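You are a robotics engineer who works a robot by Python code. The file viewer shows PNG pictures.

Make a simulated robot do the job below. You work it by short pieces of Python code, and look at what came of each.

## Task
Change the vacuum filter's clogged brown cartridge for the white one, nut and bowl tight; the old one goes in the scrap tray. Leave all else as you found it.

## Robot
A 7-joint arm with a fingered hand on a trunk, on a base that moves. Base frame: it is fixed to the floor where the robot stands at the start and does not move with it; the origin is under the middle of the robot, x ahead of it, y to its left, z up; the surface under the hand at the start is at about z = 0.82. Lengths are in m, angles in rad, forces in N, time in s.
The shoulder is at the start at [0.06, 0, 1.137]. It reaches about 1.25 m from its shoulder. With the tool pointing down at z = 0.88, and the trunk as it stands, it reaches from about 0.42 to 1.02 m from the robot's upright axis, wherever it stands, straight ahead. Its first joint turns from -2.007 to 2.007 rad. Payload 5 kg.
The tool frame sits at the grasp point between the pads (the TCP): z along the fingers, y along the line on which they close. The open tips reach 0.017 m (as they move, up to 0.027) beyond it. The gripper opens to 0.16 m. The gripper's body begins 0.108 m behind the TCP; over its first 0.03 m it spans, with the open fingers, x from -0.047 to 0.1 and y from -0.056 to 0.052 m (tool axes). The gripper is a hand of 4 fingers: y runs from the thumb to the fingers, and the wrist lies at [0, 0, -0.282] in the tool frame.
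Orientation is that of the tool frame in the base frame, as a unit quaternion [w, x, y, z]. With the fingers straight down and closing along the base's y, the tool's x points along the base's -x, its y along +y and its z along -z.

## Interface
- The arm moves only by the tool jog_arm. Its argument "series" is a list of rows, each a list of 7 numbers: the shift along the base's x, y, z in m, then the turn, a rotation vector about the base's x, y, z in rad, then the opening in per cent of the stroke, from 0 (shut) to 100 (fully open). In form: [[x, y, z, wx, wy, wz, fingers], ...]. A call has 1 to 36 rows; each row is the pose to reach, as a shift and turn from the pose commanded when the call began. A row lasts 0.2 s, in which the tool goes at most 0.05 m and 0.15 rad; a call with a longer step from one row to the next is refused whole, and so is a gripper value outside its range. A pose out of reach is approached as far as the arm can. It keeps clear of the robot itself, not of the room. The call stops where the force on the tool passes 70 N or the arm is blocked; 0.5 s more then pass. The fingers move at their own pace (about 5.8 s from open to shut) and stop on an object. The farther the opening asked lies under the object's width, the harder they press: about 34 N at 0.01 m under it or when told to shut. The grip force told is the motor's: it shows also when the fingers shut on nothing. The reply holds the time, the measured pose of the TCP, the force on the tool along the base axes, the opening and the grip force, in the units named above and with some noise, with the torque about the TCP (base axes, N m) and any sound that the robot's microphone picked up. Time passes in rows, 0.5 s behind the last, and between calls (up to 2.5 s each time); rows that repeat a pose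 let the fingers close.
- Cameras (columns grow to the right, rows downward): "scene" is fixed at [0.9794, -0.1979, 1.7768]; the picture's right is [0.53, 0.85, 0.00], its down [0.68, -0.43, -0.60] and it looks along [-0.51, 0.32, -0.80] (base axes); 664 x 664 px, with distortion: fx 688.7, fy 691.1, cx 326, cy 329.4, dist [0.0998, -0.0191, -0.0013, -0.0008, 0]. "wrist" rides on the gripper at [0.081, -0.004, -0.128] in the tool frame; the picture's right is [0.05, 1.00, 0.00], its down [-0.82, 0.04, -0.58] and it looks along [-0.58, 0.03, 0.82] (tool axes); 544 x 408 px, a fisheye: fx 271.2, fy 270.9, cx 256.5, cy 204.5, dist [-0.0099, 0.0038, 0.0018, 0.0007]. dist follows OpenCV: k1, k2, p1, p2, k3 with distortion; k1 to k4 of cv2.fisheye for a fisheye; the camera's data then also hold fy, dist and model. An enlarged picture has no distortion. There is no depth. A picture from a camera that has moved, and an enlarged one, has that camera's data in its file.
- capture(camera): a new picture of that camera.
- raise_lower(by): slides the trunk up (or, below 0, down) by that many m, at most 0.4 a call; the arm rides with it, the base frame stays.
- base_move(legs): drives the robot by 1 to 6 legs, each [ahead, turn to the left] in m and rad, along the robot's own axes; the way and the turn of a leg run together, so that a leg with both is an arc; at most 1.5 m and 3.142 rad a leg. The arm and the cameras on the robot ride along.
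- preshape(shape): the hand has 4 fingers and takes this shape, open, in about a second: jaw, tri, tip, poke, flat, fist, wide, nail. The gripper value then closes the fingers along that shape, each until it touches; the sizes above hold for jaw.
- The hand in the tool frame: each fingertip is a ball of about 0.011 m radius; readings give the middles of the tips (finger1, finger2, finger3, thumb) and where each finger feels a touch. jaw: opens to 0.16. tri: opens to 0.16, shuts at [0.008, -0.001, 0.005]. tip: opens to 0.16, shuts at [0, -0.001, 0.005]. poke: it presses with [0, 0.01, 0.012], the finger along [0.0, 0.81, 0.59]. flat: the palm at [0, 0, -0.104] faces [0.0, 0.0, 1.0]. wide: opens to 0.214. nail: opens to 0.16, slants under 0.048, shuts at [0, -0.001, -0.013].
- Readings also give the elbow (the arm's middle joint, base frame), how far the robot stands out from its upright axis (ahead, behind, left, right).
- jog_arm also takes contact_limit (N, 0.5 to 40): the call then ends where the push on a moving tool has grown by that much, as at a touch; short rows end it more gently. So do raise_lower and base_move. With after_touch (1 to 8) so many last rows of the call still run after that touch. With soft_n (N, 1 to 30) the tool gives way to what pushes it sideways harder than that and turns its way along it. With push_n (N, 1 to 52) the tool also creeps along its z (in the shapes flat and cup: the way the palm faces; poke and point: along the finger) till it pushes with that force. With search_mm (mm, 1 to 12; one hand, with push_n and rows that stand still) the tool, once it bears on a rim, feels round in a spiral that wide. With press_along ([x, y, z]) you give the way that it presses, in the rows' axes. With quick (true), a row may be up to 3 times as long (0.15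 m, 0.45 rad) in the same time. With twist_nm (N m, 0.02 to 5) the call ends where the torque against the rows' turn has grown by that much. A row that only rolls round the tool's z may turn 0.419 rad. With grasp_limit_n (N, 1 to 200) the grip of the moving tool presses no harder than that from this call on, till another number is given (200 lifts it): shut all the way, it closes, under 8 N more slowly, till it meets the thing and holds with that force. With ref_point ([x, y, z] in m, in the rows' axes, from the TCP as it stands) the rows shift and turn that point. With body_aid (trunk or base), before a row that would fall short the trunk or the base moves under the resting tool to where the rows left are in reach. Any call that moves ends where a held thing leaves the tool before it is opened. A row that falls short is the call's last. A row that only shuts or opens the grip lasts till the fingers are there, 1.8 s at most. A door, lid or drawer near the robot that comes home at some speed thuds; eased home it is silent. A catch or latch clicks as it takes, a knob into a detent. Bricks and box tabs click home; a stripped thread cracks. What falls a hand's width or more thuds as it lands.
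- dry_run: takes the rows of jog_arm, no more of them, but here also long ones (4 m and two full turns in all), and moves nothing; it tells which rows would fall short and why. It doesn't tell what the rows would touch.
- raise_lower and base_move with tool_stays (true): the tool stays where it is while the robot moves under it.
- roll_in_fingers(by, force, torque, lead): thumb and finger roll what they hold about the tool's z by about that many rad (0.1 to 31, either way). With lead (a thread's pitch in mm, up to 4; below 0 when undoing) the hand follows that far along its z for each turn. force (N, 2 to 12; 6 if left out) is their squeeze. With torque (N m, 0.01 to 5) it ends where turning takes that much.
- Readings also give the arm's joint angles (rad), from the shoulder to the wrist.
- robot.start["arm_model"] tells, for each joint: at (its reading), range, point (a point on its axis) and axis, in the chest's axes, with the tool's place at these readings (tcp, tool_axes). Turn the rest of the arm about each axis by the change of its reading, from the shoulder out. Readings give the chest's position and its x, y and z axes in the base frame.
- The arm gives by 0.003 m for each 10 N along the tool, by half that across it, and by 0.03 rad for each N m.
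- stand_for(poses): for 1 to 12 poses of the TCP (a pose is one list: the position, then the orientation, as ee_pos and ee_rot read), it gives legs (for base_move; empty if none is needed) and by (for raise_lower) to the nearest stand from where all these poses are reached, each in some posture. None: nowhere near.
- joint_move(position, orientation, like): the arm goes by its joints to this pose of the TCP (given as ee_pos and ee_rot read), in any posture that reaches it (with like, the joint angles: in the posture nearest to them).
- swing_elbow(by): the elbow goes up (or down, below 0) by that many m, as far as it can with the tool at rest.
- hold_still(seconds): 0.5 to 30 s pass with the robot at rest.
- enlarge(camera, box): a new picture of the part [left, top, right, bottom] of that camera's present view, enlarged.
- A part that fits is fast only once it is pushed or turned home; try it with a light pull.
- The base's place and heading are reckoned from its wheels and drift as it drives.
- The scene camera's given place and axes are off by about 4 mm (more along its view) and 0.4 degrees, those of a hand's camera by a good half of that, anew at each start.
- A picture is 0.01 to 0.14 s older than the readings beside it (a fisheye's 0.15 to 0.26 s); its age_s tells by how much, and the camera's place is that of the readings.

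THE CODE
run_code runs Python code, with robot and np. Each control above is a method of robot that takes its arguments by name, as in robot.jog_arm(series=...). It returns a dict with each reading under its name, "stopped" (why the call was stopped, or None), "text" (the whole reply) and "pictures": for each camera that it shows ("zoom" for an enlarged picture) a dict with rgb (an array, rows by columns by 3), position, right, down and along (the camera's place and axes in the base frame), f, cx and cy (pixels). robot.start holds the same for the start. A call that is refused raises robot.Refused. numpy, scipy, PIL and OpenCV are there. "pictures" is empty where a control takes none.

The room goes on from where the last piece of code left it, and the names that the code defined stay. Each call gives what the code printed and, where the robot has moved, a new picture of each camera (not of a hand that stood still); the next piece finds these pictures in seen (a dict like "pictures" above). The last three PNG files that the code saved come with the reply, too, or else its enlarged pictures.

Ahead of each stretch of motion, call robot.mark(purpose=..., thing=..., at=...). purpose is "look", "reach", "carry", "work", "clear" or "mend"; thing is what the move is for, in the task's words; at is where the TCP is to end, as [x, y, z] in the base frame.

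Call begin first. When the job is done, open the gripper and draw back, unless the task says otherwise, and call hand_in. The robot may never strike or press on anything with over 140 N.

Request:
begin()

```text
The code runs in /workdir/runs/start0.
time_s: 0.0
ee_pos: [0.6742, -0.2309, 1.0439]
ee_rot: [0.0, 0.0, 1.0, -0.001]
ft_force: [-0.4, -0.4, 0.5]
ft_torque: [-0.01, -0.02, -0.01]
finger_gap: 0.1599
grip_force: 0.2
shape: jaw
fingertips: [[0.0298, 0.0902, 0.007], [0.0, 0.0897, 0.0067], [-0.0306, 0.0902, 0.0071], [-0.0002, -0.0918, 0.0045]]
joint angles: [0.419, 0.459, 0.079, 1.754, -0.044, 0.93, -1.894]
elbow: [0.2965, -0.1006, 1.5645]
trunk travel left (down, up): [-0.492, 0.498]
robot x, y, heading: [0.0012, 0.0002, -0.002]
stands out: [0.736, 0.31, 0.35, 0.35]
chest position: [0.0, 0.0001, 1.1358]
chest axes: [[1.0, 0.0, -0.0001], [0.0, 1.0, 0.0], [0.0001, 0.0, 1.0]]
at 0 s; pictures: scene, wrist
```

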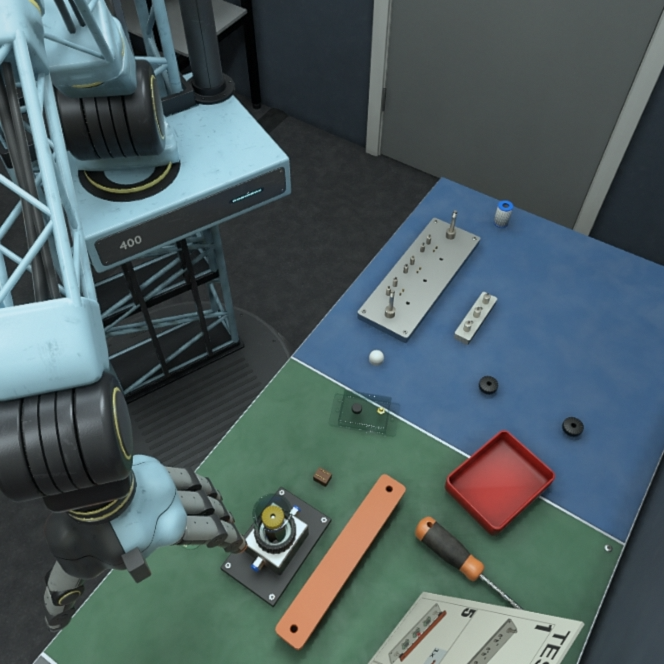

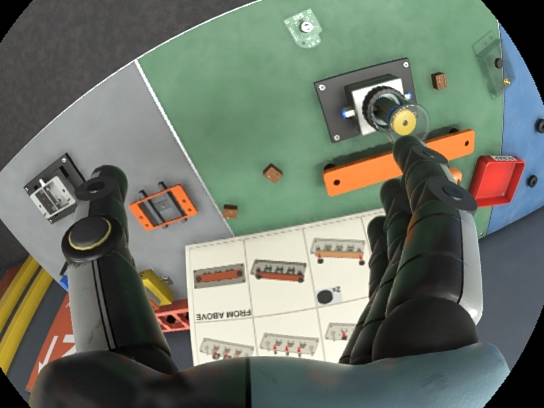

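```python
import json
from PIL import Image
s=robot.start
print({k:(v if k!='pictures' else None) for k,v in s.items() if k!='text'})
for c,p in s['pictures'].items():
    print(c,{k:v for k,v in p.items() if k!='rgb'})
def save(p,name): Image.fromarray(p['rgb']).save(name)
z1=robot.enlarge(camera='scene',box=[215,475,345,605])['pictures']['zoom']; save(z1,'z1.png')
z2=robot.enlarge(camera='scene',box=[430,170,545,285])['pictures']['zoom']; save(z2,'z2.png')
z3=robot.enlarge(camera='wrist',box=[310,45,450,165])['pictures']['zoom']; save(z3,'z3.png')
print({k:v for k,v in z3.items() if k!='rgb'}, z3['rgb'].shape)
```

```text
{'stopped': None, 'time_s': 0.0, 'ee_pos': [0.6742, -0.2309, 1.0439], 'ee_rot': [0.0, 0.0, 1.0, -0.001], 'ft_force': [-0.4, -0.4, 0.5], 'ft_torque': [-0.01, -0.02, -0.01], 'finger_gap': 0.1599, 'grip_force': 0.2, 'shape': 'jaw', 'fingertips': [[0.0298, 0.0902, 0.007], [0.0, 0.0897, 0.0067], [-0.0306, 0.0902, 0.0071], [-0.0002, -0.0918, 0.0045]], 'joint angles': [0.419, 0.459, 0.079, 1.754, -0.044, 0.93, -1.894], 'elbow': [0.2965, -0.1006, 1.5645], 'trunk travel left (down, up)': [-0.492, 0.498], 'robot x, y, heading': [0.0012, 0.0002, -0.002], 'stands out': [0.736, 0.31, 0.35, 0.35], 'chest position': [0.0, 0.0001, 1.1358], 'chest axes': [[1.0, 0.0, -0.0001], [0.0, 1.0, 0.0], [0.0001, 0.0, 1.0]], 'pictures': None, 'arm_model': {'at': [0.4194, 0.45832, 0.07767, 1.75423, -0.04328, 0.93026, -1.89386], 'range': [[-1.95477, 1.95477], [-0.31416, 2.70526], [-2.56563, 2.56563], [0.03491, 2.56563], [-2.86234, 2.86234], [-2.00713, 2.00713], [-3.00197, 3.00197]], 'point': [[0.0599, 0.0, -0.0999], [0.0599, 0.0, 0.0001], [0.1204, -0.027, 0.1344], [0.2983, -0.1026, 0.4287], [0.4342, -0.1502, 0.3752], [0.6724, -0.2302, 0.1881], [0.6725, -0.2302, 0.1181]], 'axis': [[0.0001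, 0.0, -1.0], [0.4072, 0.9133, 0.0], [0.4041, -0.1802, 0.8968], [0.3423, 0.9389, 0.0344], [0.7603, -0.2553, -0.5973], [0.3182, 0.948, -0.0003], [0.0003, -0.0004, -1.0]], 'slides': [False, False, False, False, False, False, False], 'tcp': [0.6725, -0.2303, -0.0936], 'tool_axes': [[-1.0, 0.0007, -0.0003], [0.0007, 1.0, -0.0004], [0.0003, -0.0004, -1.0]]}}
scene {'position': array([ 0.9794, -0.1979,  1.7768]), 'right': array([0.5328, 0.8463, 0.    ]), 'down': array([ 0.6752, -0.4251, -0.6029]), 'along': array([-0.5102,  0.3212, -0.7978]), 'f': 688.7, 'cx': 326.0, 'cy': 329.4, 'fy': 691.1, 'dist': array([ 0.0998, -0.0191, -0.0013, -0.0008,  0.    ]), 'model': 'radial', 'age_s': 0.037}
wrist {'position': array([ 0.5912, -0.2346,  1.1702]), 'right': array([-4.930e-02,  9.988e-01, -6.000e-04]), 'down': array([0.8145, 0.0405, 0.5787]), 'along': array([ 0.5781,  0.028 , -0.8154]), 'f': 271.2, 'cx': 256.5, 'cy': 204.5, 'fy': 270.9, 'dist': array([-0.0099,  0.0038,  0.0018,  0.0007]), 'model': 'fisheye', 'age_s': 0.186}
{'position': array([ 0.5912, -0.2346,  1.1702]), 'right': array([-4.930e-02,  9.988e-01, -6.000e-04]), 'down': array([0.8145, 0.0405, 0.5787]), 'along': array([ 0.5781,  0.028 , -0.8154]), 'f': 655.2, 'cx': -132.2, 'cy': 599.5, 'age_s': 0.186} (544, 544, 3)
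at 0 s; pictures: z1.png, z2.png, z3.png
```

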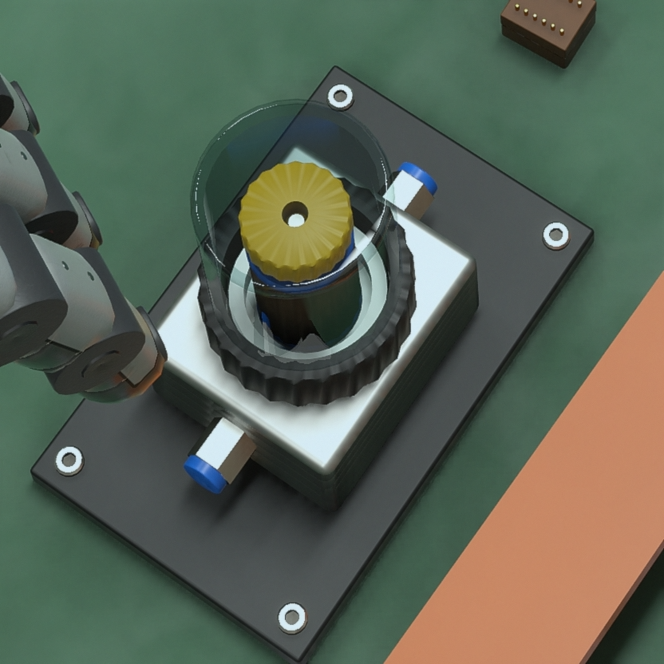

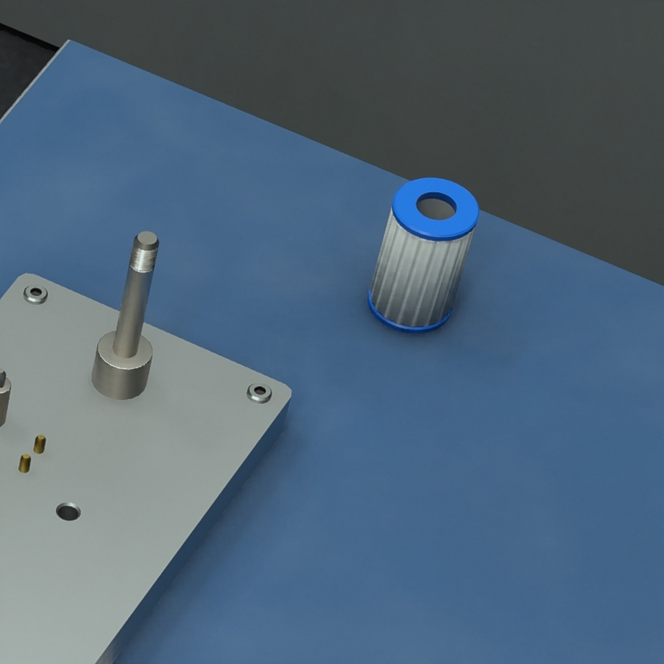

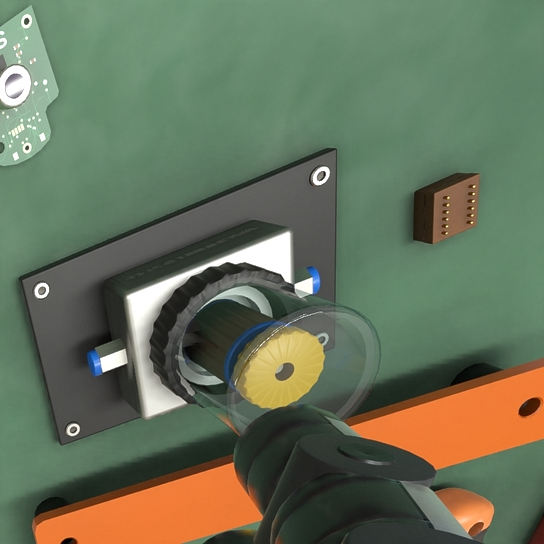

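```python
import cv2
from scipy.spatial.transform import Rotation as Rot
def ray(p,u,v):
    fx=p['f']; fy=p.get('fy',fx)
    if p.get('dist') is not None:
        K=np.array([[fx,0,p['cx']],[0,fy,p['cy']],[0,0,1.]])
        pt=np.array([[[u,v]]],float)
        if p['model']=='fisheye': xy=cv2.fisheye.undistortPoints(pt,K,np.array(p['dist']))[0,0]
        else: xy=cv2.undistortPoints(pt,K,np.array(p['dist']))[0,0]
    else: xy=np.array([(u-p['cx'])/fx,(v-p['cy'])/fy])
    d=np.array(p['right'])*xy[0]+np.array(p['down'])*xy[1]+np.array(p['along'])
    return np.array(p['position']),d/np.linalg.norm(d)
def atz(p,u,v,z):
    o,d=ray(p,u,v); return o+d*(z-o[2])/d[2]
def tri(*obs):
    A=np.zeros((3,3));b=np.zeros(3);R=[]
    for p,u,v in obs:
        o,d=ray(p,u,v);M=np.eye(3)-np.outer(d,d);A+=M;b+=M@o;R.append((o,M))
    x=np.linalg.solve(A,b)
    return x.round(4),[round(float(np.linalg.norm(M@(x-o))),4) for o,M in R]
def proj(p,X):
    X=np.atleast_2d(X)-np.array(p['position'])
    c=np.stack([X@p['right'],X@p['down'],X@p['along']],1)
    fx=p['f']; fy=p.get('fy',fx)
    K=np.array([[fx,0,p['cx']],[0,fy,p['cy']],[0,0,1.]])
    if p.get('dist') is not None:
        if p['model']=='fisheye': return cv2.fisheye.projectPoints(c[None],np.zeros(3),np.zeros(3),K,np.array(p['dist']))[0][0]
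        return cv2.projectPoints(c,np.zeros(3),np.zeros(3),K,np.array(p['dist']))[0][:,0]
    return np.stack([c[:,0]/c[:,2]*fx+p['cx'],c[:,1]/c[:,2]*fy+p['cy']],1)
np.set_printoptions(suppress=True,precision=4)
print('nut top',tri((z1,294,212),(z3,285,371)))
print('screws',tri((z1,340,96),(z3,320,176)),tri((z1,69,460),(z3,41,291)),tri((z1,291,617),(z3,72,429)))
print('block corner',tri((z1,327,474),(z3,144,417)))
S0=s['pictures']['scene'];W0=s['pictures']['wrist']
print('new cart base',atz(z2,410,303,0.82))
for h in (0.86,0.865,0.87): print(h,atz(z2,436,206,h))
print('tray',[atz(S0,*q,0.845) for q in [(503,430),(556,477),(496,533),(445,483)]])
z4=robot.enlarge(camera='scene',box=[430,415,570,555])['pictures']['zoom']; save(z4,'z4.png')
z5=robot.enlarge(camera='wrist',box=[440,120,544,224])['pictures']['zoom']; save(z5,'z5.png')
z6=robot.enlarge(camera='scene',box=[280,170,640,530])['pictures']['zoom']; save(z6,'z6.png')
```

```text
nut top (array([ 0.6528, -0.0744,  0.9248]), [0.0036, 0.0036])
screws (array([ 0.5935, -0.0323,  0.8287]), [0.0044, 0.0044]) (array([ 0.6456, -0.1467,  0.8361]), [0.0042, 0.0042]) (array([ 0.7118, -0.1165,  0.8347]), [0.004, 0.004])
block corner (array([ 0.6939, -0.0931,  0.8627]), [0.0038, 0.0038])
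new cart base [0.329  0.6154 0.82  ]
0.86 [0.326  0.6187 0.86  ]
0.865 [0.3295 0.6143 0.865 ]
0.87 [0.3331 0.6098 0.87  ]
tray [array([0.6881, 0.3029, 0.845 ]), array([0.7857, 0.3163, 0.845 ]), array([0.8035, 0.1887, 0.845 ]), array([0.7095, 0.1751, 0.845 ])]
at 0 s; pictures: z4.png, z5.png, z6.png
```

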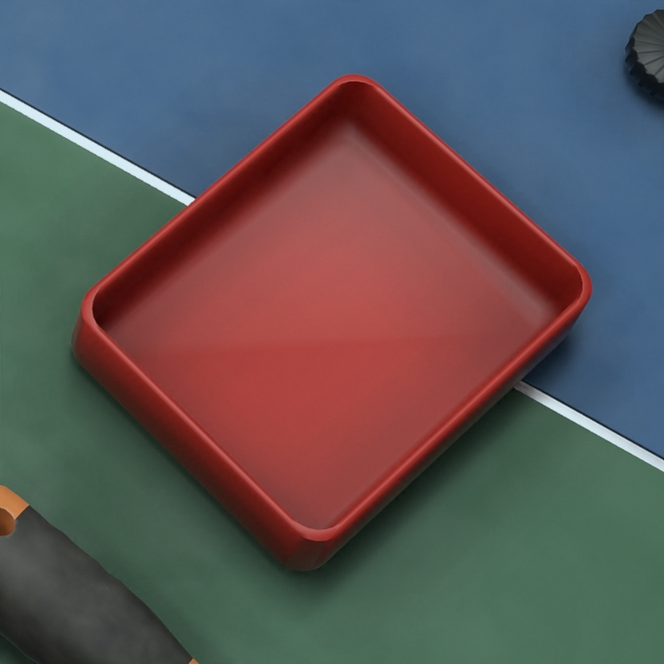

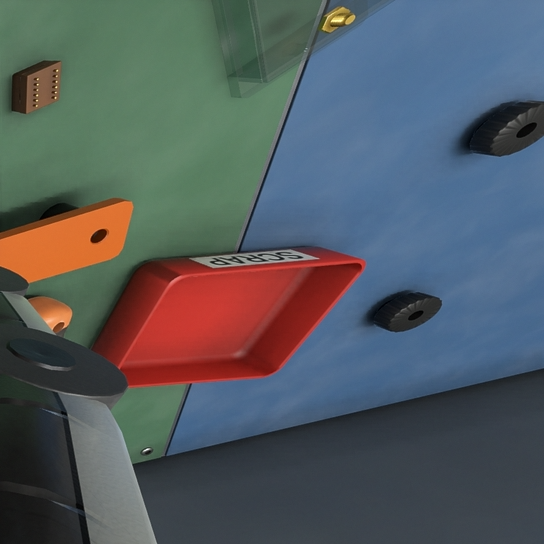

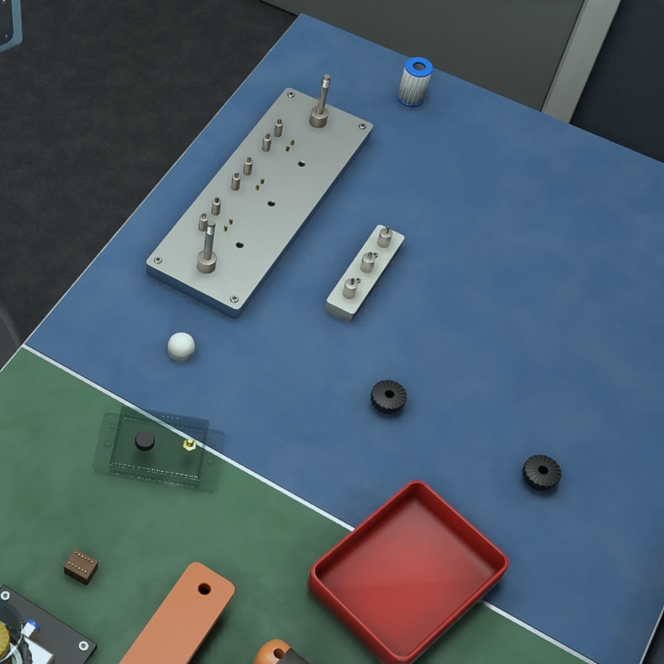

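```python
for i in range(3):
    r=robot.capture(camera='wrist')
    print(r['text']); p=r['pictures']['wrist']; print(p['position'],p['along'],p['right'])
a=robot.enlarge(camera='wrist',box=[130,0,400,260])['pictures']['zoom']; save(a,'a.png')
b=robot.enlarge(camera='scene',box=[20,430,254,664])['pictures']['zoom']; save(b,'b.png')
c=robot.enlarge(camera='wrist',box=[355,75,435,155])['pictures']['zoom']; save(c,'c.png')
```

```text
taken
[ 0.5912 -0.2346  1.1702] [ 0.5781  0.028  -0.8154] [-0.0493  0.9988 -0.0006]
taken
[ 0.5912 -0.2346  1.1702] [ 0.5781  0.028  -0.8154] [-0.0493  0.9988 -0.0006]
taken
[ 0.5912 -0.2346  1.1702] [ 0.5781  0.028  -0.8154] [-0.0493  0.9988 -0.0006]
at 0 s; pictures: a.png, b.png, c.png
```

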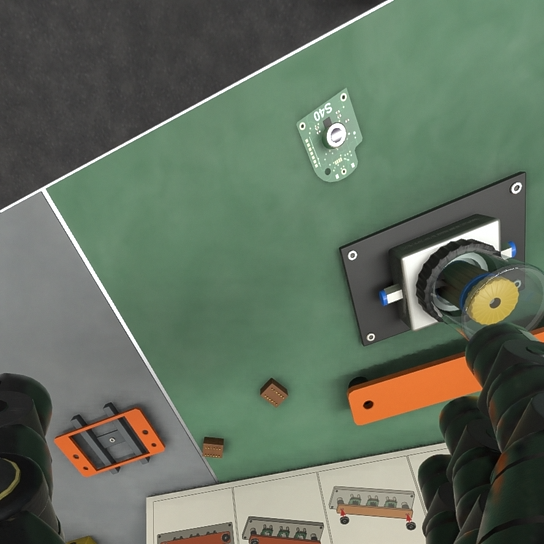

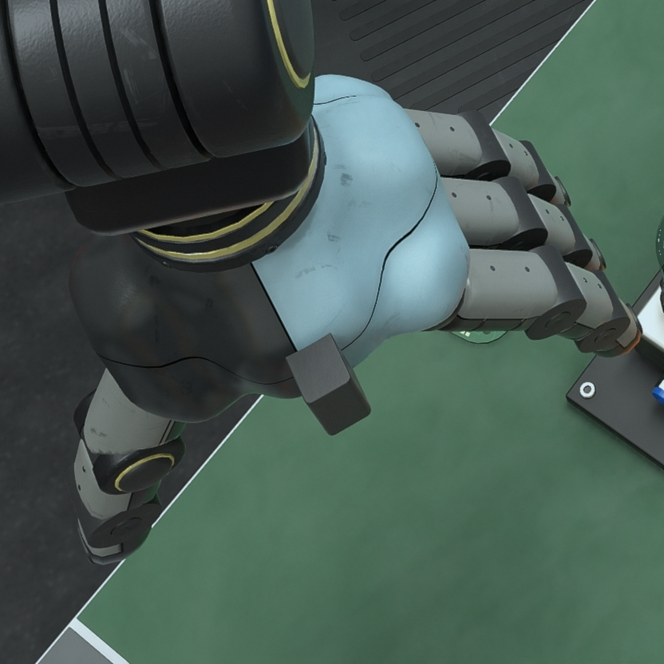

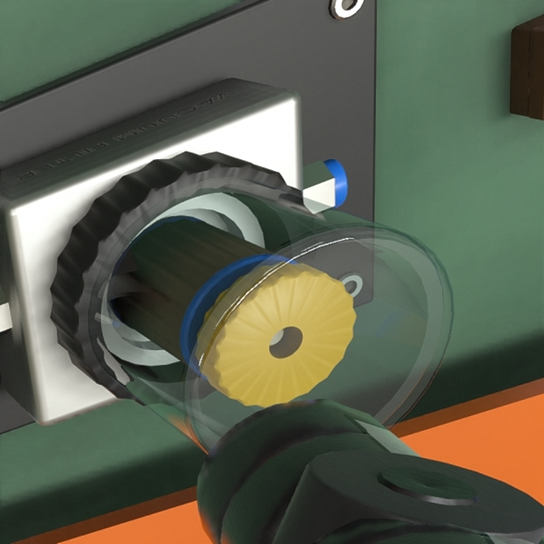

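```python
R0=Rot.from_quat([0,1,0,0])
def quat(yaw):
    q=(Rot.from_rotvec([0,0,yaw])*R0).as_quat(); return [float(q[3]),float(q[0]),float(q[1]),float(q[2])]
def ease(n,a=0.25):
    t=(np.arange(n)+0.5)/n; v=np.minimum(1,np.minimum(t,1-t)/a); v=np.sin(v*np.pi/2); c=np.cumsum(v); return c/c[-1]
cmd=np.array([0.6735,-0.2306,1.043]); yaw=0.0; op=100.
tgt=np.array([0.651,-0.077,0.978])
e=ease(35,0.12)
rows=[[*((tgt-cmd)*np.array([k,k,k**2])),0,0,-4.45*k,100-42*k] for k in e]
print(np.diff([0]+[r[5] for r in rows]).min())
print(robot.dry_run(series=rows)['text'])
print(robot.stand_for(poses=[[0.33,0.615,0.85]+quat(1.0),[0.746,0.245,0.86]+quat(0.3),[0.651,-0.077,0.89]+quat(0)])['text'])
for z in (0.826,0.83): print([atz(z3,*q,z) for q in [(320,176),(41,291),(72,429),(323,340)]])
print([atz(z1,*q,0.83) for q in [(340,96),(69,460),(291,617),(556,236)]])
```

```text
-0.1391628077713647
every row is in reach
fingertips at the last pose, as now bent (base frame): [[0.571, -0.129, 0.971], [0.563, -0.1, 0.971], [0.555, -0.071, 0.971], [0.739, -0.053, 0.974]]
legs: []
by: 0.0
[array([ 0.5963, -0.0347,  0.826 ]), array([ 0.6486, -0.1482,  0.826 ]), array([ 0.7162, -0.1175,  0.826 ]), array([ 0.6641, -0.0021,  0.826 ])]
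[array([ 0.5962, -0.037 ,  0.83  ]), array([ 0.648 , -0.1493,  0.83  ]), array([ 0.7147, -0.1188,  0.83  ]), array([ 0.6632, -0.0048,  0.83  ])]
[array([ 0.5906, -0.0293,  0.83  ]), array([ 0.6417, -0.1423,  0.83  ]), array([ 0.7089, -0.1123,  0.83  ]), array([0.6584, 0.0007, 0.83  ])]
at 0 s; pictures: scene, wrist
```

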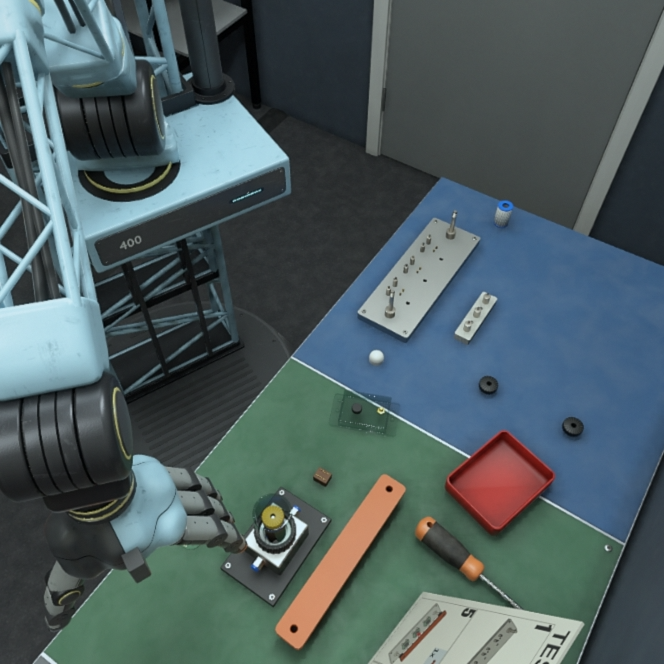

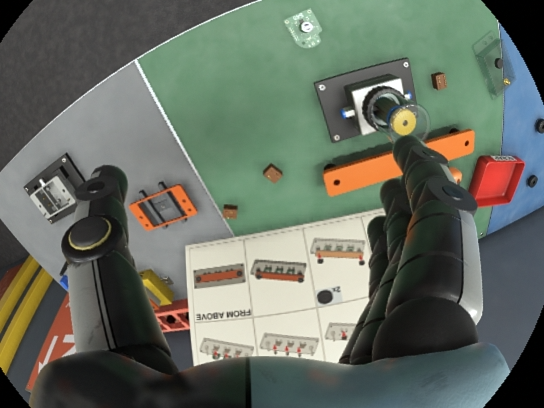

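```python
def show(r):
    print('t',r['time_s'],'stop',r['stopped'],'pos',r['ee_pos'],'rot',r['ee_rot'],'\n F',r['ft_force'],'T',r['ft_torque'],'gap',r['finger_gap'],'grip',r['grip_force'],'\n tips',r['fingertips'],'\n q',r['joint angles'])
    known={'time_s','stopped','ee_pos','ee_rot','ft_force','ft_torque','finger_gap','grip_force','fingertips','joint angles','text','pictures','shape','elbow','trunk travel left (down, up)','robot x, y, heading','stands out','chest position','chest axes'}
    for l in r['text'].split('\n'):
        if l.split(':')[0] not in known: print('  >',l)
tgt=np.array([0.655,-0.0765,0.975])
rows=[[*((tgt-cmd)*np.array([k,k,k**2])),0,0,-4.45*k,100-45*k] for k in e]
robot.mark(purpose='reach',thing='bowl',at=[0.655,-0.0765,0.915])
r=robot.jog_arm(series=rows); cmd=tgt.copy(); yaw=-4.45; op=55.
show(r)
W1=r['pictures']['wrist']; print(W1['position'])
u,v=proj(W1,[0.655,-0.0765,0.89])[0]; print(u,v)
w1=robot.enlarge(camera='wrist',box=[int(u-100),int(v-100),int(u+100),int(v+100)])['pictures']['zoom']; save(w1,'w1.png')
r1=r
```

```text
t 7.5 stop None pos [0.6543, -0.0763, 0.9744] rot [-0.002, 0.794, -0.607, -0.001] 
 F [0.2, -0.2, -0.1] T [-0.03, -0.01, -0.01] gap 0.0874 grip 0.0 
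 tips [[0.0305, 0.0554, 0.006], [0.0006, 0.0546, 0.0061], [-0.0298, 0.0549, 0.0063], [-0.0005, -0.0562, 0.0044]] 
 q [-0.527, 0.606, -0.85, 1.951, 0.607, 0.857, 2.225]
  > joints allow a turn about the tool's z of: [1.222, -6.283]
Traceback (most recent call last):
  File "code5", line 12, in <module>
    W1=r['pictures']['wrist']; print(W1['position'])
       ~~~~~~~~~~~~~^^^^^^^^^
KeyError: 'wrist'
at 7 s; pictures: scene, wrist
```

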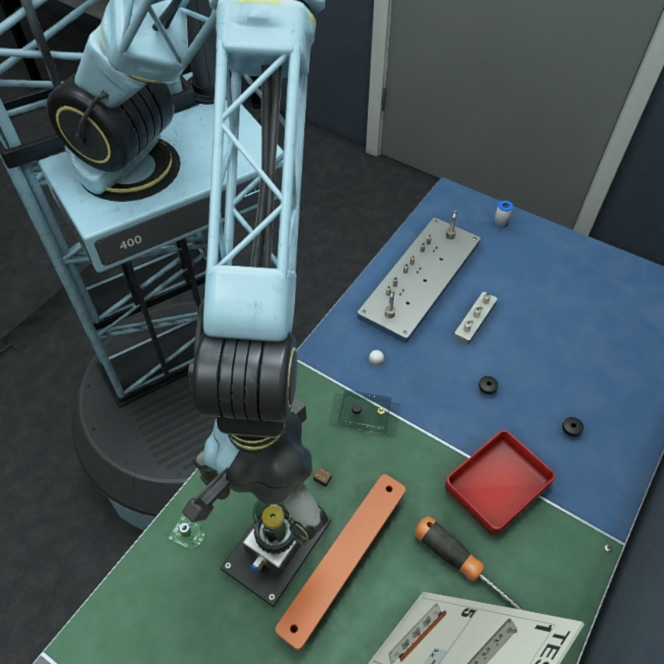

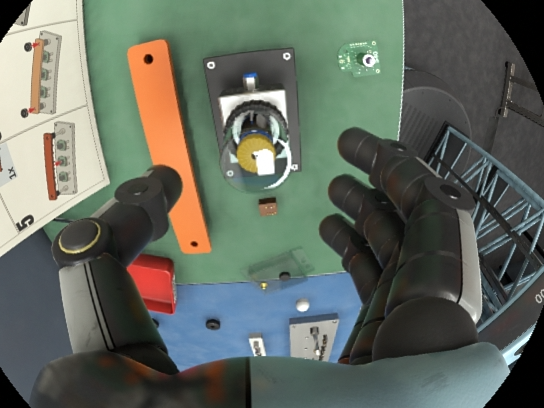

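```python
r1=r
W1=seen['wrist']; print(W1['position'])
def zoomw(X,h,name=None,cam='wrist'):
    P=robot.capture(camera=cam)['pictures'][cam]
    u,v=proj(P,X)[0]; H,Wd=P['rgb'].shape[:2]
    l=int(np.clip(u-h,0,Wd-2*h)); t=int(np.clip(v-h,0,H-2*h))
    z=robot.enlarge(camera=cam,box=[l,t,l+2*h,t+2*h])['pictures']['zoom']
    if name: save(z,name)
    return z
w1=zoomw([0.655,-0.0765,0.86],80,'w1.png')
w1b=zoomw([0.655,-0.0765,0.905],52,'w1b.png')
s1=zoomw([0.65,-0.07,0.93],70,'s1.png','scene')
```

```text
[ 0.6797 -0.1537  1.103 ]
at 7 s; pictures: w1.png, w1b.png, s1.png
```

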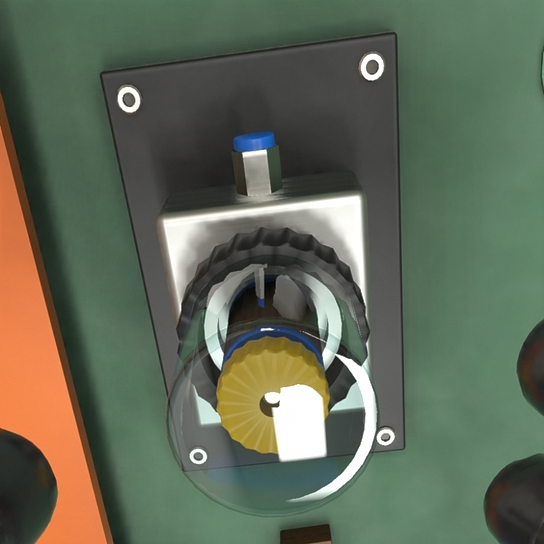

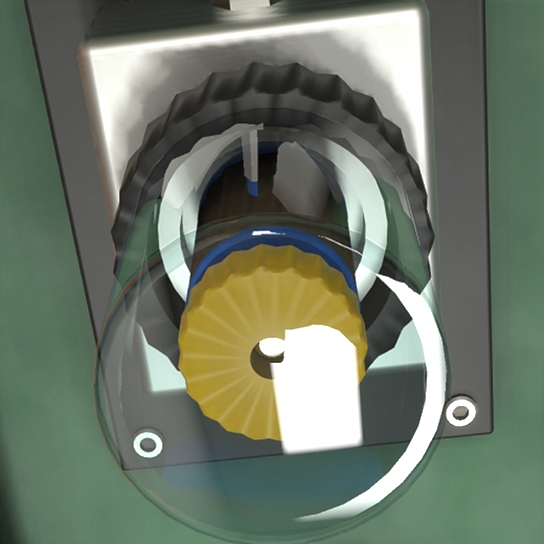

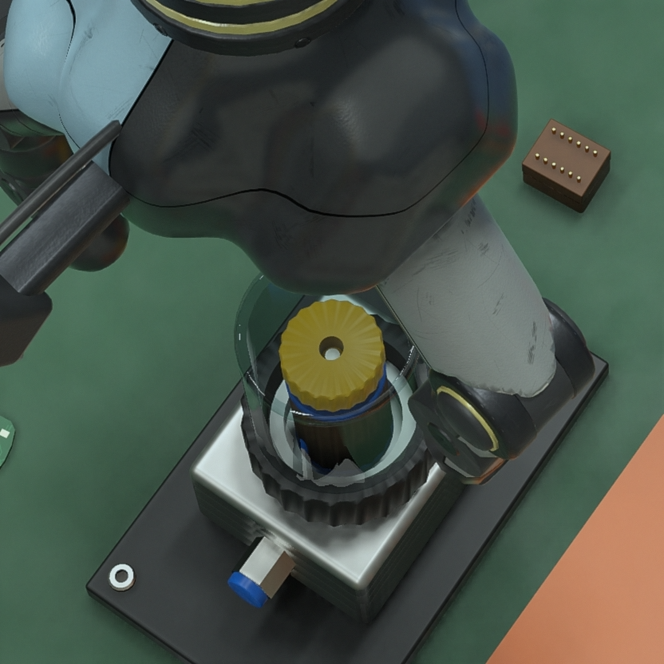

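```python
from scipy.optimize import least_squares
OBS=[]   # (view id, picture, name, u, v)
def add(vid,p,**pts):
    for n,(u,v) in pts.items(): OBS.append((vid,p,n,u,v))
add('S',z1,sA=(340,96),sB=(69,460.5),sC=(291.5,617.5),sD=(556,236),nut=(294,212.5))
add('W0',z3,sA=(320.5,176),sB=(41,291),sC=(72,429.5),nut=(285,371))
add('W0',c,sD=(351,287),nut=(286,342))
add('W1',w1,sA=(385.5,437),sB=(371.5,66.5),sC=(129,99),sD=(197.5,456.5))
add('W1',w1b,nut=(270,358))
def corr(p,x):
    M=np.stack([p['right'],p['down'],p['along']],1)
    M2=M@Rot.from_rotvec(x[3:6]).as_matrix()
    q=dict(p); q['position']=np.array(p['position'])+M@x[:3]; q['right'],q['down'],q['along']=M2.T
    return q
EXTRA=[]
def BA(verbose=True):
    global CAL,PTS
    names=sorted({o[2] for o in OBS}); vids=sorted({o[0] for o in OBS if o[0]!='S'})
    P0=[]
    for n in names:
        ob=[(o[1],o[3],o[4]) for o in OBS if o[2]==n]
        P0.append(tri(*ob)[0] if len({o[0] for o in OBS if o[2]==n})>1 else atz(*ob[0],0.83))
    def unpack(x):
        C={'S':x[:6],'W':x[6:12]}
        for i,v in enumerate(vids): C[v]=x[6:12]+x[12+6*i:18+6*i]
        return C,dict(zip(names,x[12+6*len(vids):].reshape(-1,3)))
    def f(x):
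        C,P=unpack(x); res=[x[:3]/[.004,.004,.007],x[3:6]/.007,x[6:9]/.0025,x[9:12]/.004]
        for i in range(len(vids)): res+= [x[12+6*i:15+6*i]/.0006,x[15+6*i:18+6*i]/.002]
        for vid,p,n,u,v in OBS: res.append((proj(corr(p,C[vid]),P[n])[0]-[u,v])/1.0)
        zs=np.array([P[k][2] for k in ('sA','sB','sC','sD')]); res.append((zs-zs.mean())/.0001)
        for g in EXTRA: res.append(np.atleast_1d(g(P)))
        return np.concatenate(res)
    x0=np.concatenate([np.zeros(12+6*len(vids)),np.ravel(P0)])
    sol=least_squares(f,x0,x_scale=0.001)
    CAL,PTS=unpack(sol.x); sd=np.sqrt(np.diag(np.linalg.inv(sol.jac.T@sol.jac)))[12+6*len(vids):].reshape(-1,3)
    if verbose:
        print('cost',round(sol.cost,1),'S',CAL['S'],'W',CAL['W'])
        for n,d in zip(names,sd): print(n,PTS[n],d)
        print('plate mid',np.mean([PTS[k] for k in ('sA','sB','sC','sD')],0))
BA()
def circ(p,C,r,n=90):
    t=np.linspace(0,2*np.pi,n); return proj(p,np.array(C)+np.stack([r*np.cos(t),r*np.sin(t),0*t],1))
def overlay(p,vid,circs,name):
    q=corr(p,CAL[vid]); im=np.ascontiguousarray(p['rgb'].copy())
    for C,r_ in circs:
        for u,v in circ(q,C,r_): cv2.circle(im,(int(round(u)),int(round(v))),1,(255,0,255),-1)
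    Image.fromarray(im).save(name)
ax=PTS['nut'][:2]
cs=[([*ax,PTS['nut'][2]],0.015),([*ax,PTS['nut'][2]+0.010],0.026),([*ax,0.874],0.030)]
overlay(w1,'W1',cs,'o1.png');overlay(z1,'S',cs,'o2.png');overlay(c,'W0',cs,'o3.png')
```

```text
cost 4.0 S [ 0.0006  0.0002 -0.0001 -0.0042 -0.0047 -0.0045] W [ 0.0022 -0.0002 -0.0002  0.0037 -0.0008  0.002 ]
nut [ 0.6535 -0.0761  0.9255] [0.0009 0.001  0.0034]
sA [ 0.5946 -0.0351  0.832 ] [0.001  0.0014 0.0041]
sB [ 0.646  -0.1473  0.832 ] [0.0009 0.0008 0.0041]
sC [ 0.7127 -0.1168  0.832 ] [0.0012 0.0009 0.0041]
sD [ 0.6615 -0.0044  0.832 ] [0.0011 0.0016 0.0041]
plate mid [ 0.6537 -0.0759  0.832 ]
at 7 s; pictures: o1.png, o2.png, o3.png
```

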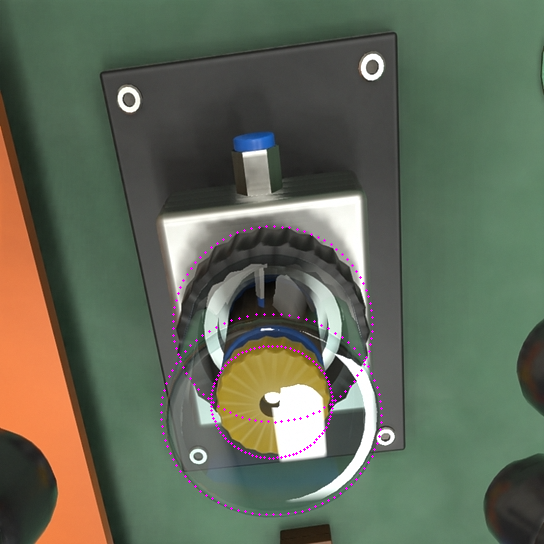

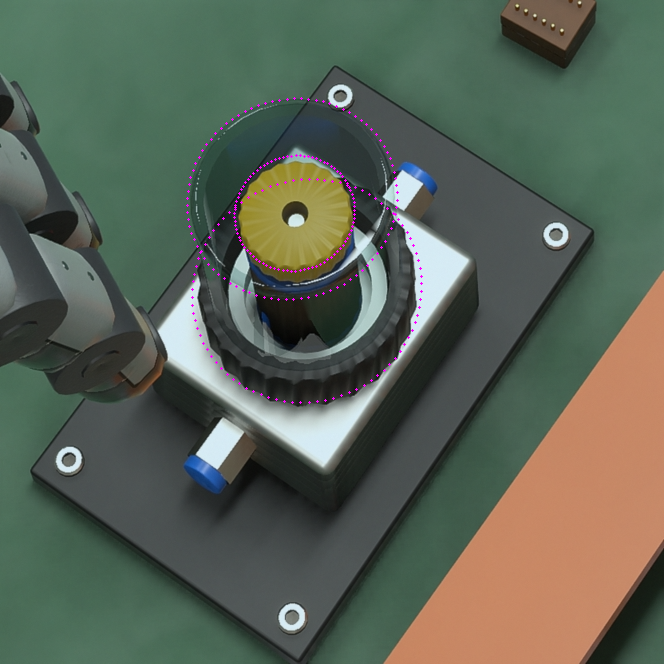

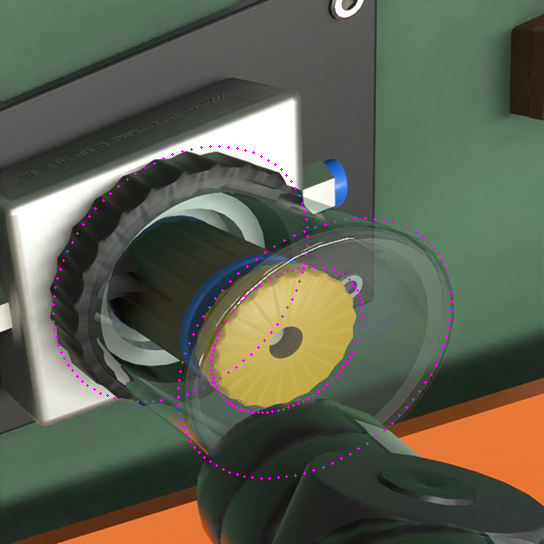

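```python
def go(pts,**kw):
    """pts: absolute rows [x,y,z,yaw,opening]"""
    global cmd,yaw,op,r
    rows=[[float(p[0]-cmd[0]),float(p[1]-cmd[1]),float(p[2]-cmd[2]),0.,0.,float(p[3]-yaw),float(p[4])] for p in pts]
    r=robot.jog_arm(series=rows,**kw)
    if r['stopped']:
        sync(r,pts[-1][3],yaw)
    else:
        cmd=np.array(pts[-1][:3],float); yaw=float(pts[-1][3])
    op=float(pts[-1][4]); show(r); print(' cmd',cmd,round(yaw,3),'meas yaw',round(myaw(r,yaw),3)); return r
def myaw(r,near):
    w,x,y,z=r['ee_rot']; a=(Rot.from_quat([x,y,z,w])*R0.inv()).as_euler('zyx')[0]
    return a+2*np.pi*round((near-a)/(2*np.pi))
def sync(r,y1=None,y0=None):
    global cmd,yaw
    near=yaw if y1 is None else (y0+y1)/2
    cmd=np.array(r['ee_pos'],float); yaw=myaw(r,near)
def here(): return np.array([*cmd,yaw,op])
def line(a,b,n,al=0.3):
    a=np.array(a,float);b=np.array(b,float); return [a+(b-a)*k for k in ease(n,al)]
def tipsW(r):
    w,x,y,z=r['ee_rot']; return Rot.from_quat([x,y,z,w]).apply(r['fingertips'])+r['ee_pos']
def tcp_for(axis,yw,off=(0,-0.001)):
    o=(Rot.from_rotvec([0,0,yw])*R0).apply([off[0],off[1],0]); return np.array(axis[:2])-o[:2]
AX=np.array([0.6536,-0.0760])
g=[*tcp_for(AX,-4.95),0.912,-4.95,42]
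pts=line(here(),g,7)+[[*g[:4],22]]*2
robot.mark(purpose='reach',thing='bowl',at=[float(v) for v in g[:3]])
go(pts)
print(tipsW(r))
w2=zoomw([*AX,0.88],110,'w2.png')
```

```text
t 10.9 stop None pos [0.6557, -0.0765, 0.911] rot [-0.001, -0.618, 0.786, -0.001] 
 F [12.1, -2.2, 0.3] T [0.02, 0.11, -0.05] gap 0.0394 grip 17.6 
 tips [[0.0296, 0.0195, 0.0021], [-0.0001, 0.0339, 0.0064], [-0.0299, 0.0203, 0.0025], [-0.0002, -0.0317, 0.0043]] 
 q [-0.553, 0.744, -0.89, 1.976, 0.801, 0.819, 2.583]
  > mean force: [12.32, -3.06, 0.4]
  > touch: [-, [0.0012, 0.0271, 0.0063], -, [-0.0013, -0.0236, 0.0046]]
  > joints allow a turn about the tool's z of: [0.698, -6.283]
 cmd [ 0.6526 -0.0758  0.912 ] -4.95 meas yaw -4.951
[[ 0.6298 -0.1007  0.909 ]
 [ 0.6228 -0.0684  0.9046]
 [ 0.643  -0.0427  0.9084]
 [ 0.6866 -0.0838  0.9067]]
at 11 s; pictures: scene, wrist, w2.png
```

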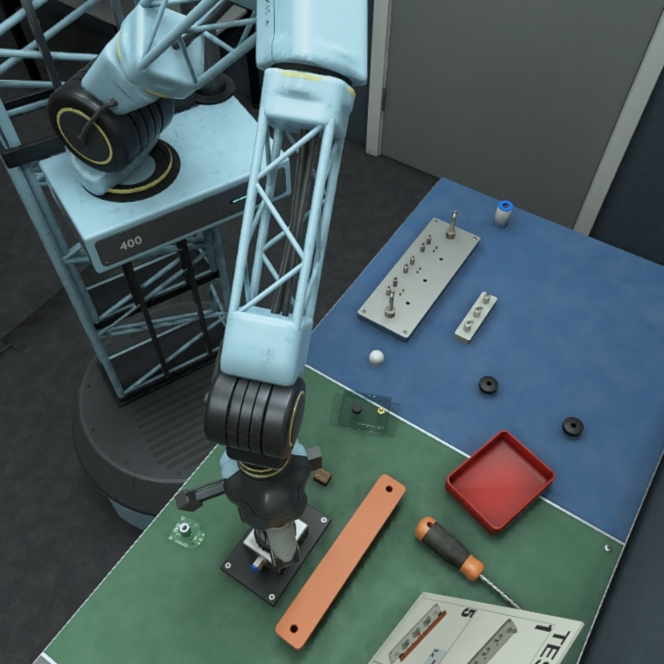

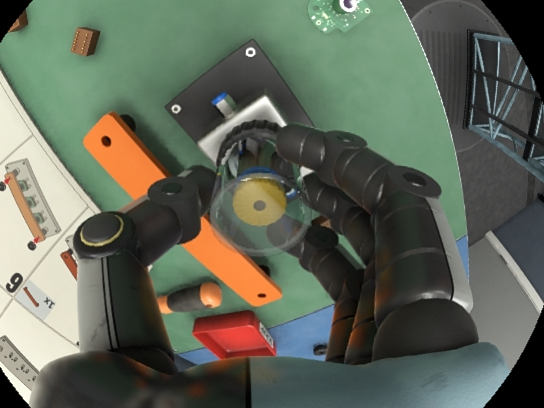

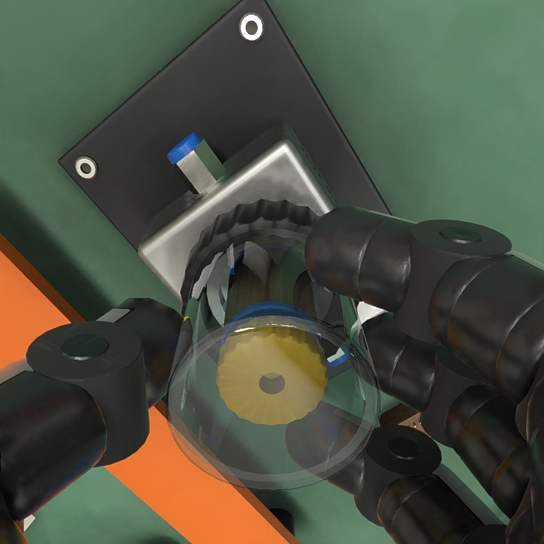

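```python
OFFB=(0,0.002)
g=[*tcp_for(AX,yaw,OFFB),0.912,yaw,10]
go([g,g,g])
print(tipsW(r)); print(r.keys())
```

```text
t 11.6 stop None pos [0.6577, -0.0766, 0.9104] rot [-0.002, -0.618, 0.786, 0.0] 
 F [9.3, -1.7, 1.3] T [0.06, 0.16, -0.14] gap 0.0376 grip 33.9 
 tips [[0.0303, 0.0193, 0.003], [-0.0005, 0.0352, 0.005], [-0.03, 0.0171, 0.0021], [-0.0004, -0.0316, 0.0043]] 
 q [-0.552, 0.747, -0.89, 1.969, 0.799, 0.822, 2.585]
  > mean force: [8.52, -2.87, -0.13]
  > touch: [[0.0234, 0.0129, 0.0033], [0.0001, 0.028, 0.0066], [-0.0223, 0.0136, 0.0016], [-0.0005, -0.0218, 0.0043]]
  > joints allow a turn about the tool's z of: [0.698, -6.283]
 cmd [ 0.6555 -0.0765  0.912 ] -4.95 meas yaw -4.951
[[ 0.6318 -0.1015  0.9075]
 [ 0.6236 -0.0678  0.9055]
 [ 0.6482 -0.0434  0.9082]
 [ 0.6885 -0.0837  0.906 ]]
dict_keys(['stopped', 'text', 'time_s', 'ee_pos', 'ee_rot', 'ft_force', 'mean force', 'ft_torque', 'finger_gap', 'grip_force', 'shape', 'fingertips', 'touch', 'joint angles', 'elbow', "joints allow a turn about the tool's z of", 'trunk travel left (down, up)', 'robot x, y, heading', 'stands out', 'chest position', 'chest axes', 'pictures'])
at 12 s; pictures: scene, wrist
```

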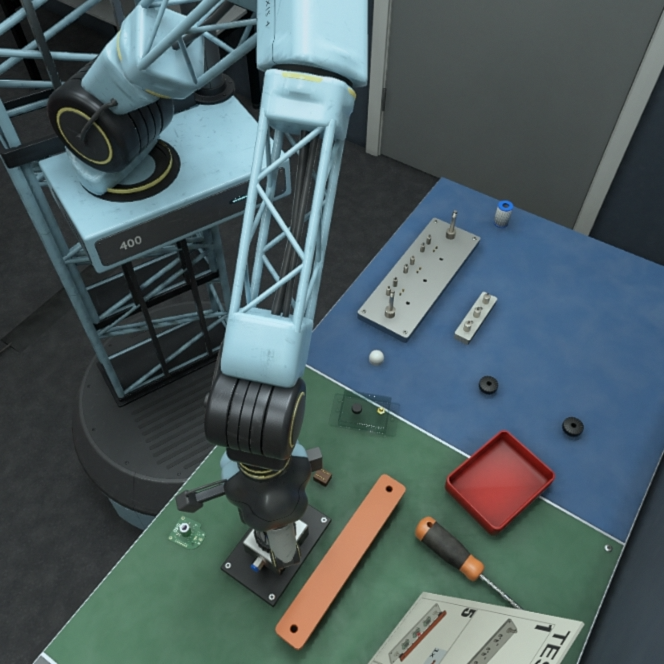

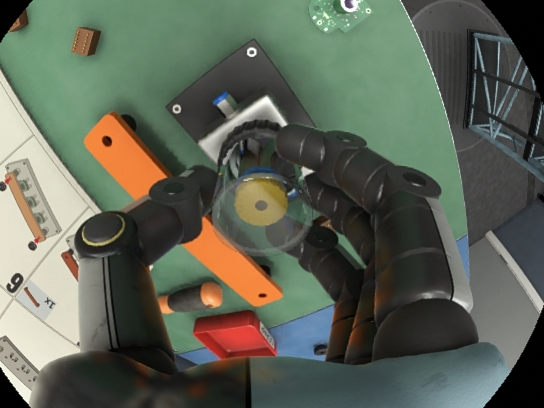

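```python
AX=np.array([0.654,-0.0761]); OFFB=(0.0003,0.0045)
def screw(dyaw,dz,off,opn,step=0.14,al=0.15,axis=None):
    axis=AX if axis is None else axis
    n=3
    while np.max(np.diff(np.r_[0,ease(n,al)]))*abs(dyaw)>step: n+=1
    return [[*tcp_for(axis,yaw+dyaw*k,off),cmd[2]+dz*k,yaw+dyaw*k,opn] for k in ease(n,al)]
wa=zoomw([*AX,0.875],60,'wa.png')
pts=screw(2.0,0.002*2.0/6.283,OFFB,10)
robot.mark(purpose='work',thing='bowl',at=[float(v) for v in pts[-1][:3]])
go(pts,twist_nm=2.0)
wb=zoomw([*AX,0.875],60,'wb.png')
sb=zoomw([0.65,-0.07,0.88],56,'sb.png','scene')
```

```text
t 15.2 stop None pos [0.6517, -0.0713, 0.9116] rot [0.004, 0.995, 0.096, 0.002] 
 F [3.2, 1.1, 0.0] T [-0.33, -0.13, 0.0] gap 0.0362 grip 33.8 
 tips [[0.0303, 0.0193, 0.003], [0.0, 0.0374, 0.0078], [-0.0302, 0.0174, 0.0033], [0.0, -0.0295, 0.004]] 
 q [-0.215, 0.572, -0.414, 1.984, 0.36, 0.651, 0.948]
  > touch: [[0.0241, 0.0135, 0.0024], [0.0015, 0.029, 0.0068], [-0.0213, 0.0155, 0.0032], [-0.001, -0.0198, 0.004]]
  > joints allow a turn about the tool's z of: [2.618, -5.236]
 cmd [ 0.6528 -0.0717  0.9126] -2.95 meas yaw -2.949
at 15 s; pictures: scene, wrist, wa.png, wb.png, sb.png
```

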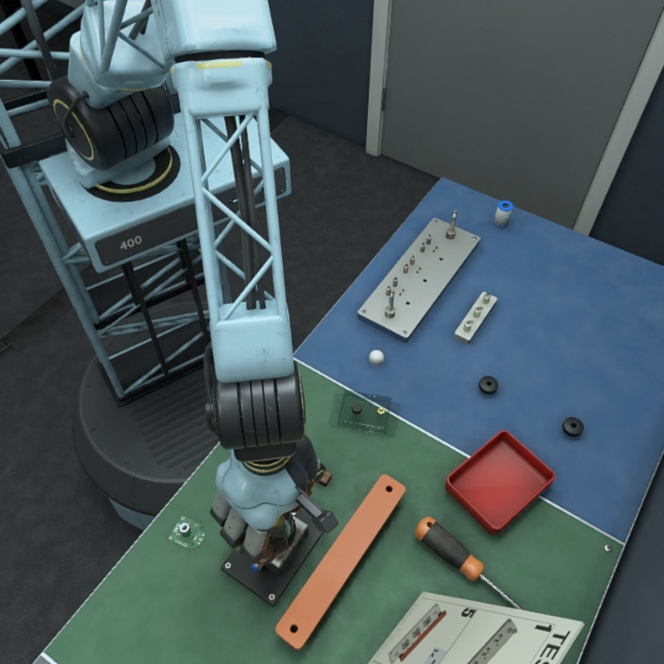

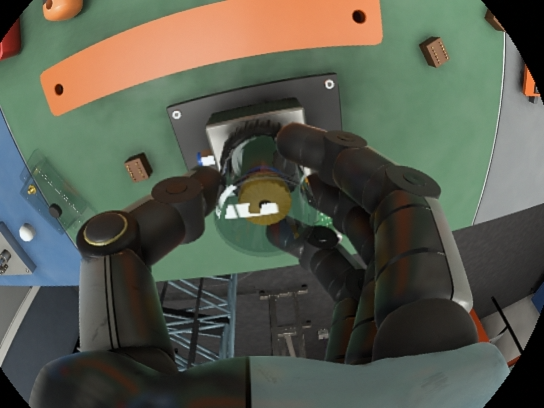

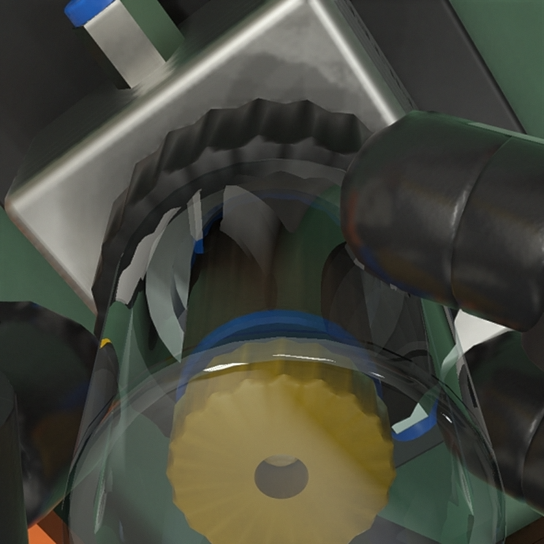

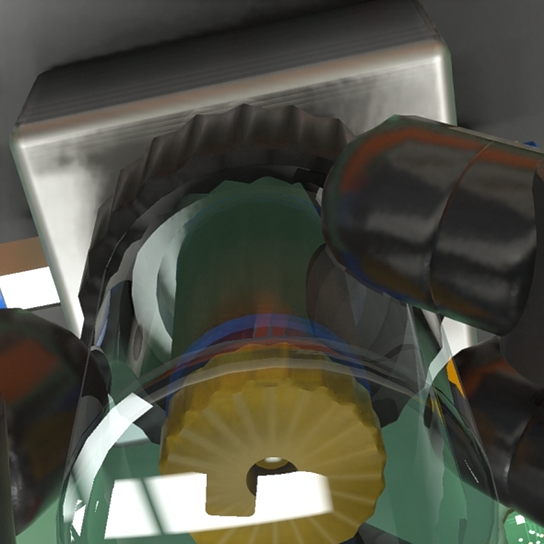

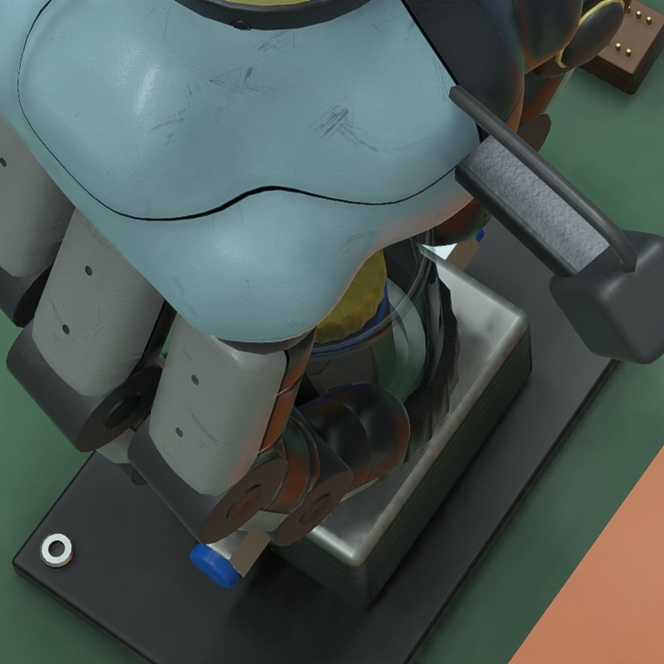

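```python
W2=zoomw([*AX,0.84],110,'W2.png')
pts=screw(4.7,0.002*4.7/6.283+0.0015,OFFB,10,step=0.148,al=0.1); print(len(pts))
robot.mark(purpose='work',thing='bowl',at=[float(v) for v in pts[-1][:3]])
go(pts,twist_nm=1.0)
W3=zoomw([*AX,0.84],110,'W3.png')
sb=zoomw([0.65,-0.07,0.88],56,'sb.png','scene')
```

```text
35
t 22.5 stop None pos [0.6588, -0.074, 0.9143] rot [0.003, 0.767, -0.642, -0.001] 
 F [2.0, 0.2, -2.9] T [0.0, 0.13, -0.02] gap 0.0352 grip 34.0 
 tips [[0.0303, 0.0193, 0.003], [0.0, 0.036, 0.0067], [-0.0302, 0.0174, 0.0033], [0.0001, -0.0297, 0.0038]] 
 q [0.737, 0.702, 0.799, 1.962, -0.712, 0.792, -2.843]
  > touch: [[0.0243, 0.0142, 0.0025], [0.0018, 0.0286, 0.0061], [-0.0228, 0.0128, 0.0026], [-0.0015, -0.0207, 0.0032]]
  > joints allow a turn about the tool's z of: [6.283, -0.524]
 cmd [ 0.6584 -0.075   0.9156] 1.75 meas yaw 1.748
at 22 s; pictures: scene, wrist, W2.png, W3.png, sb.png
```

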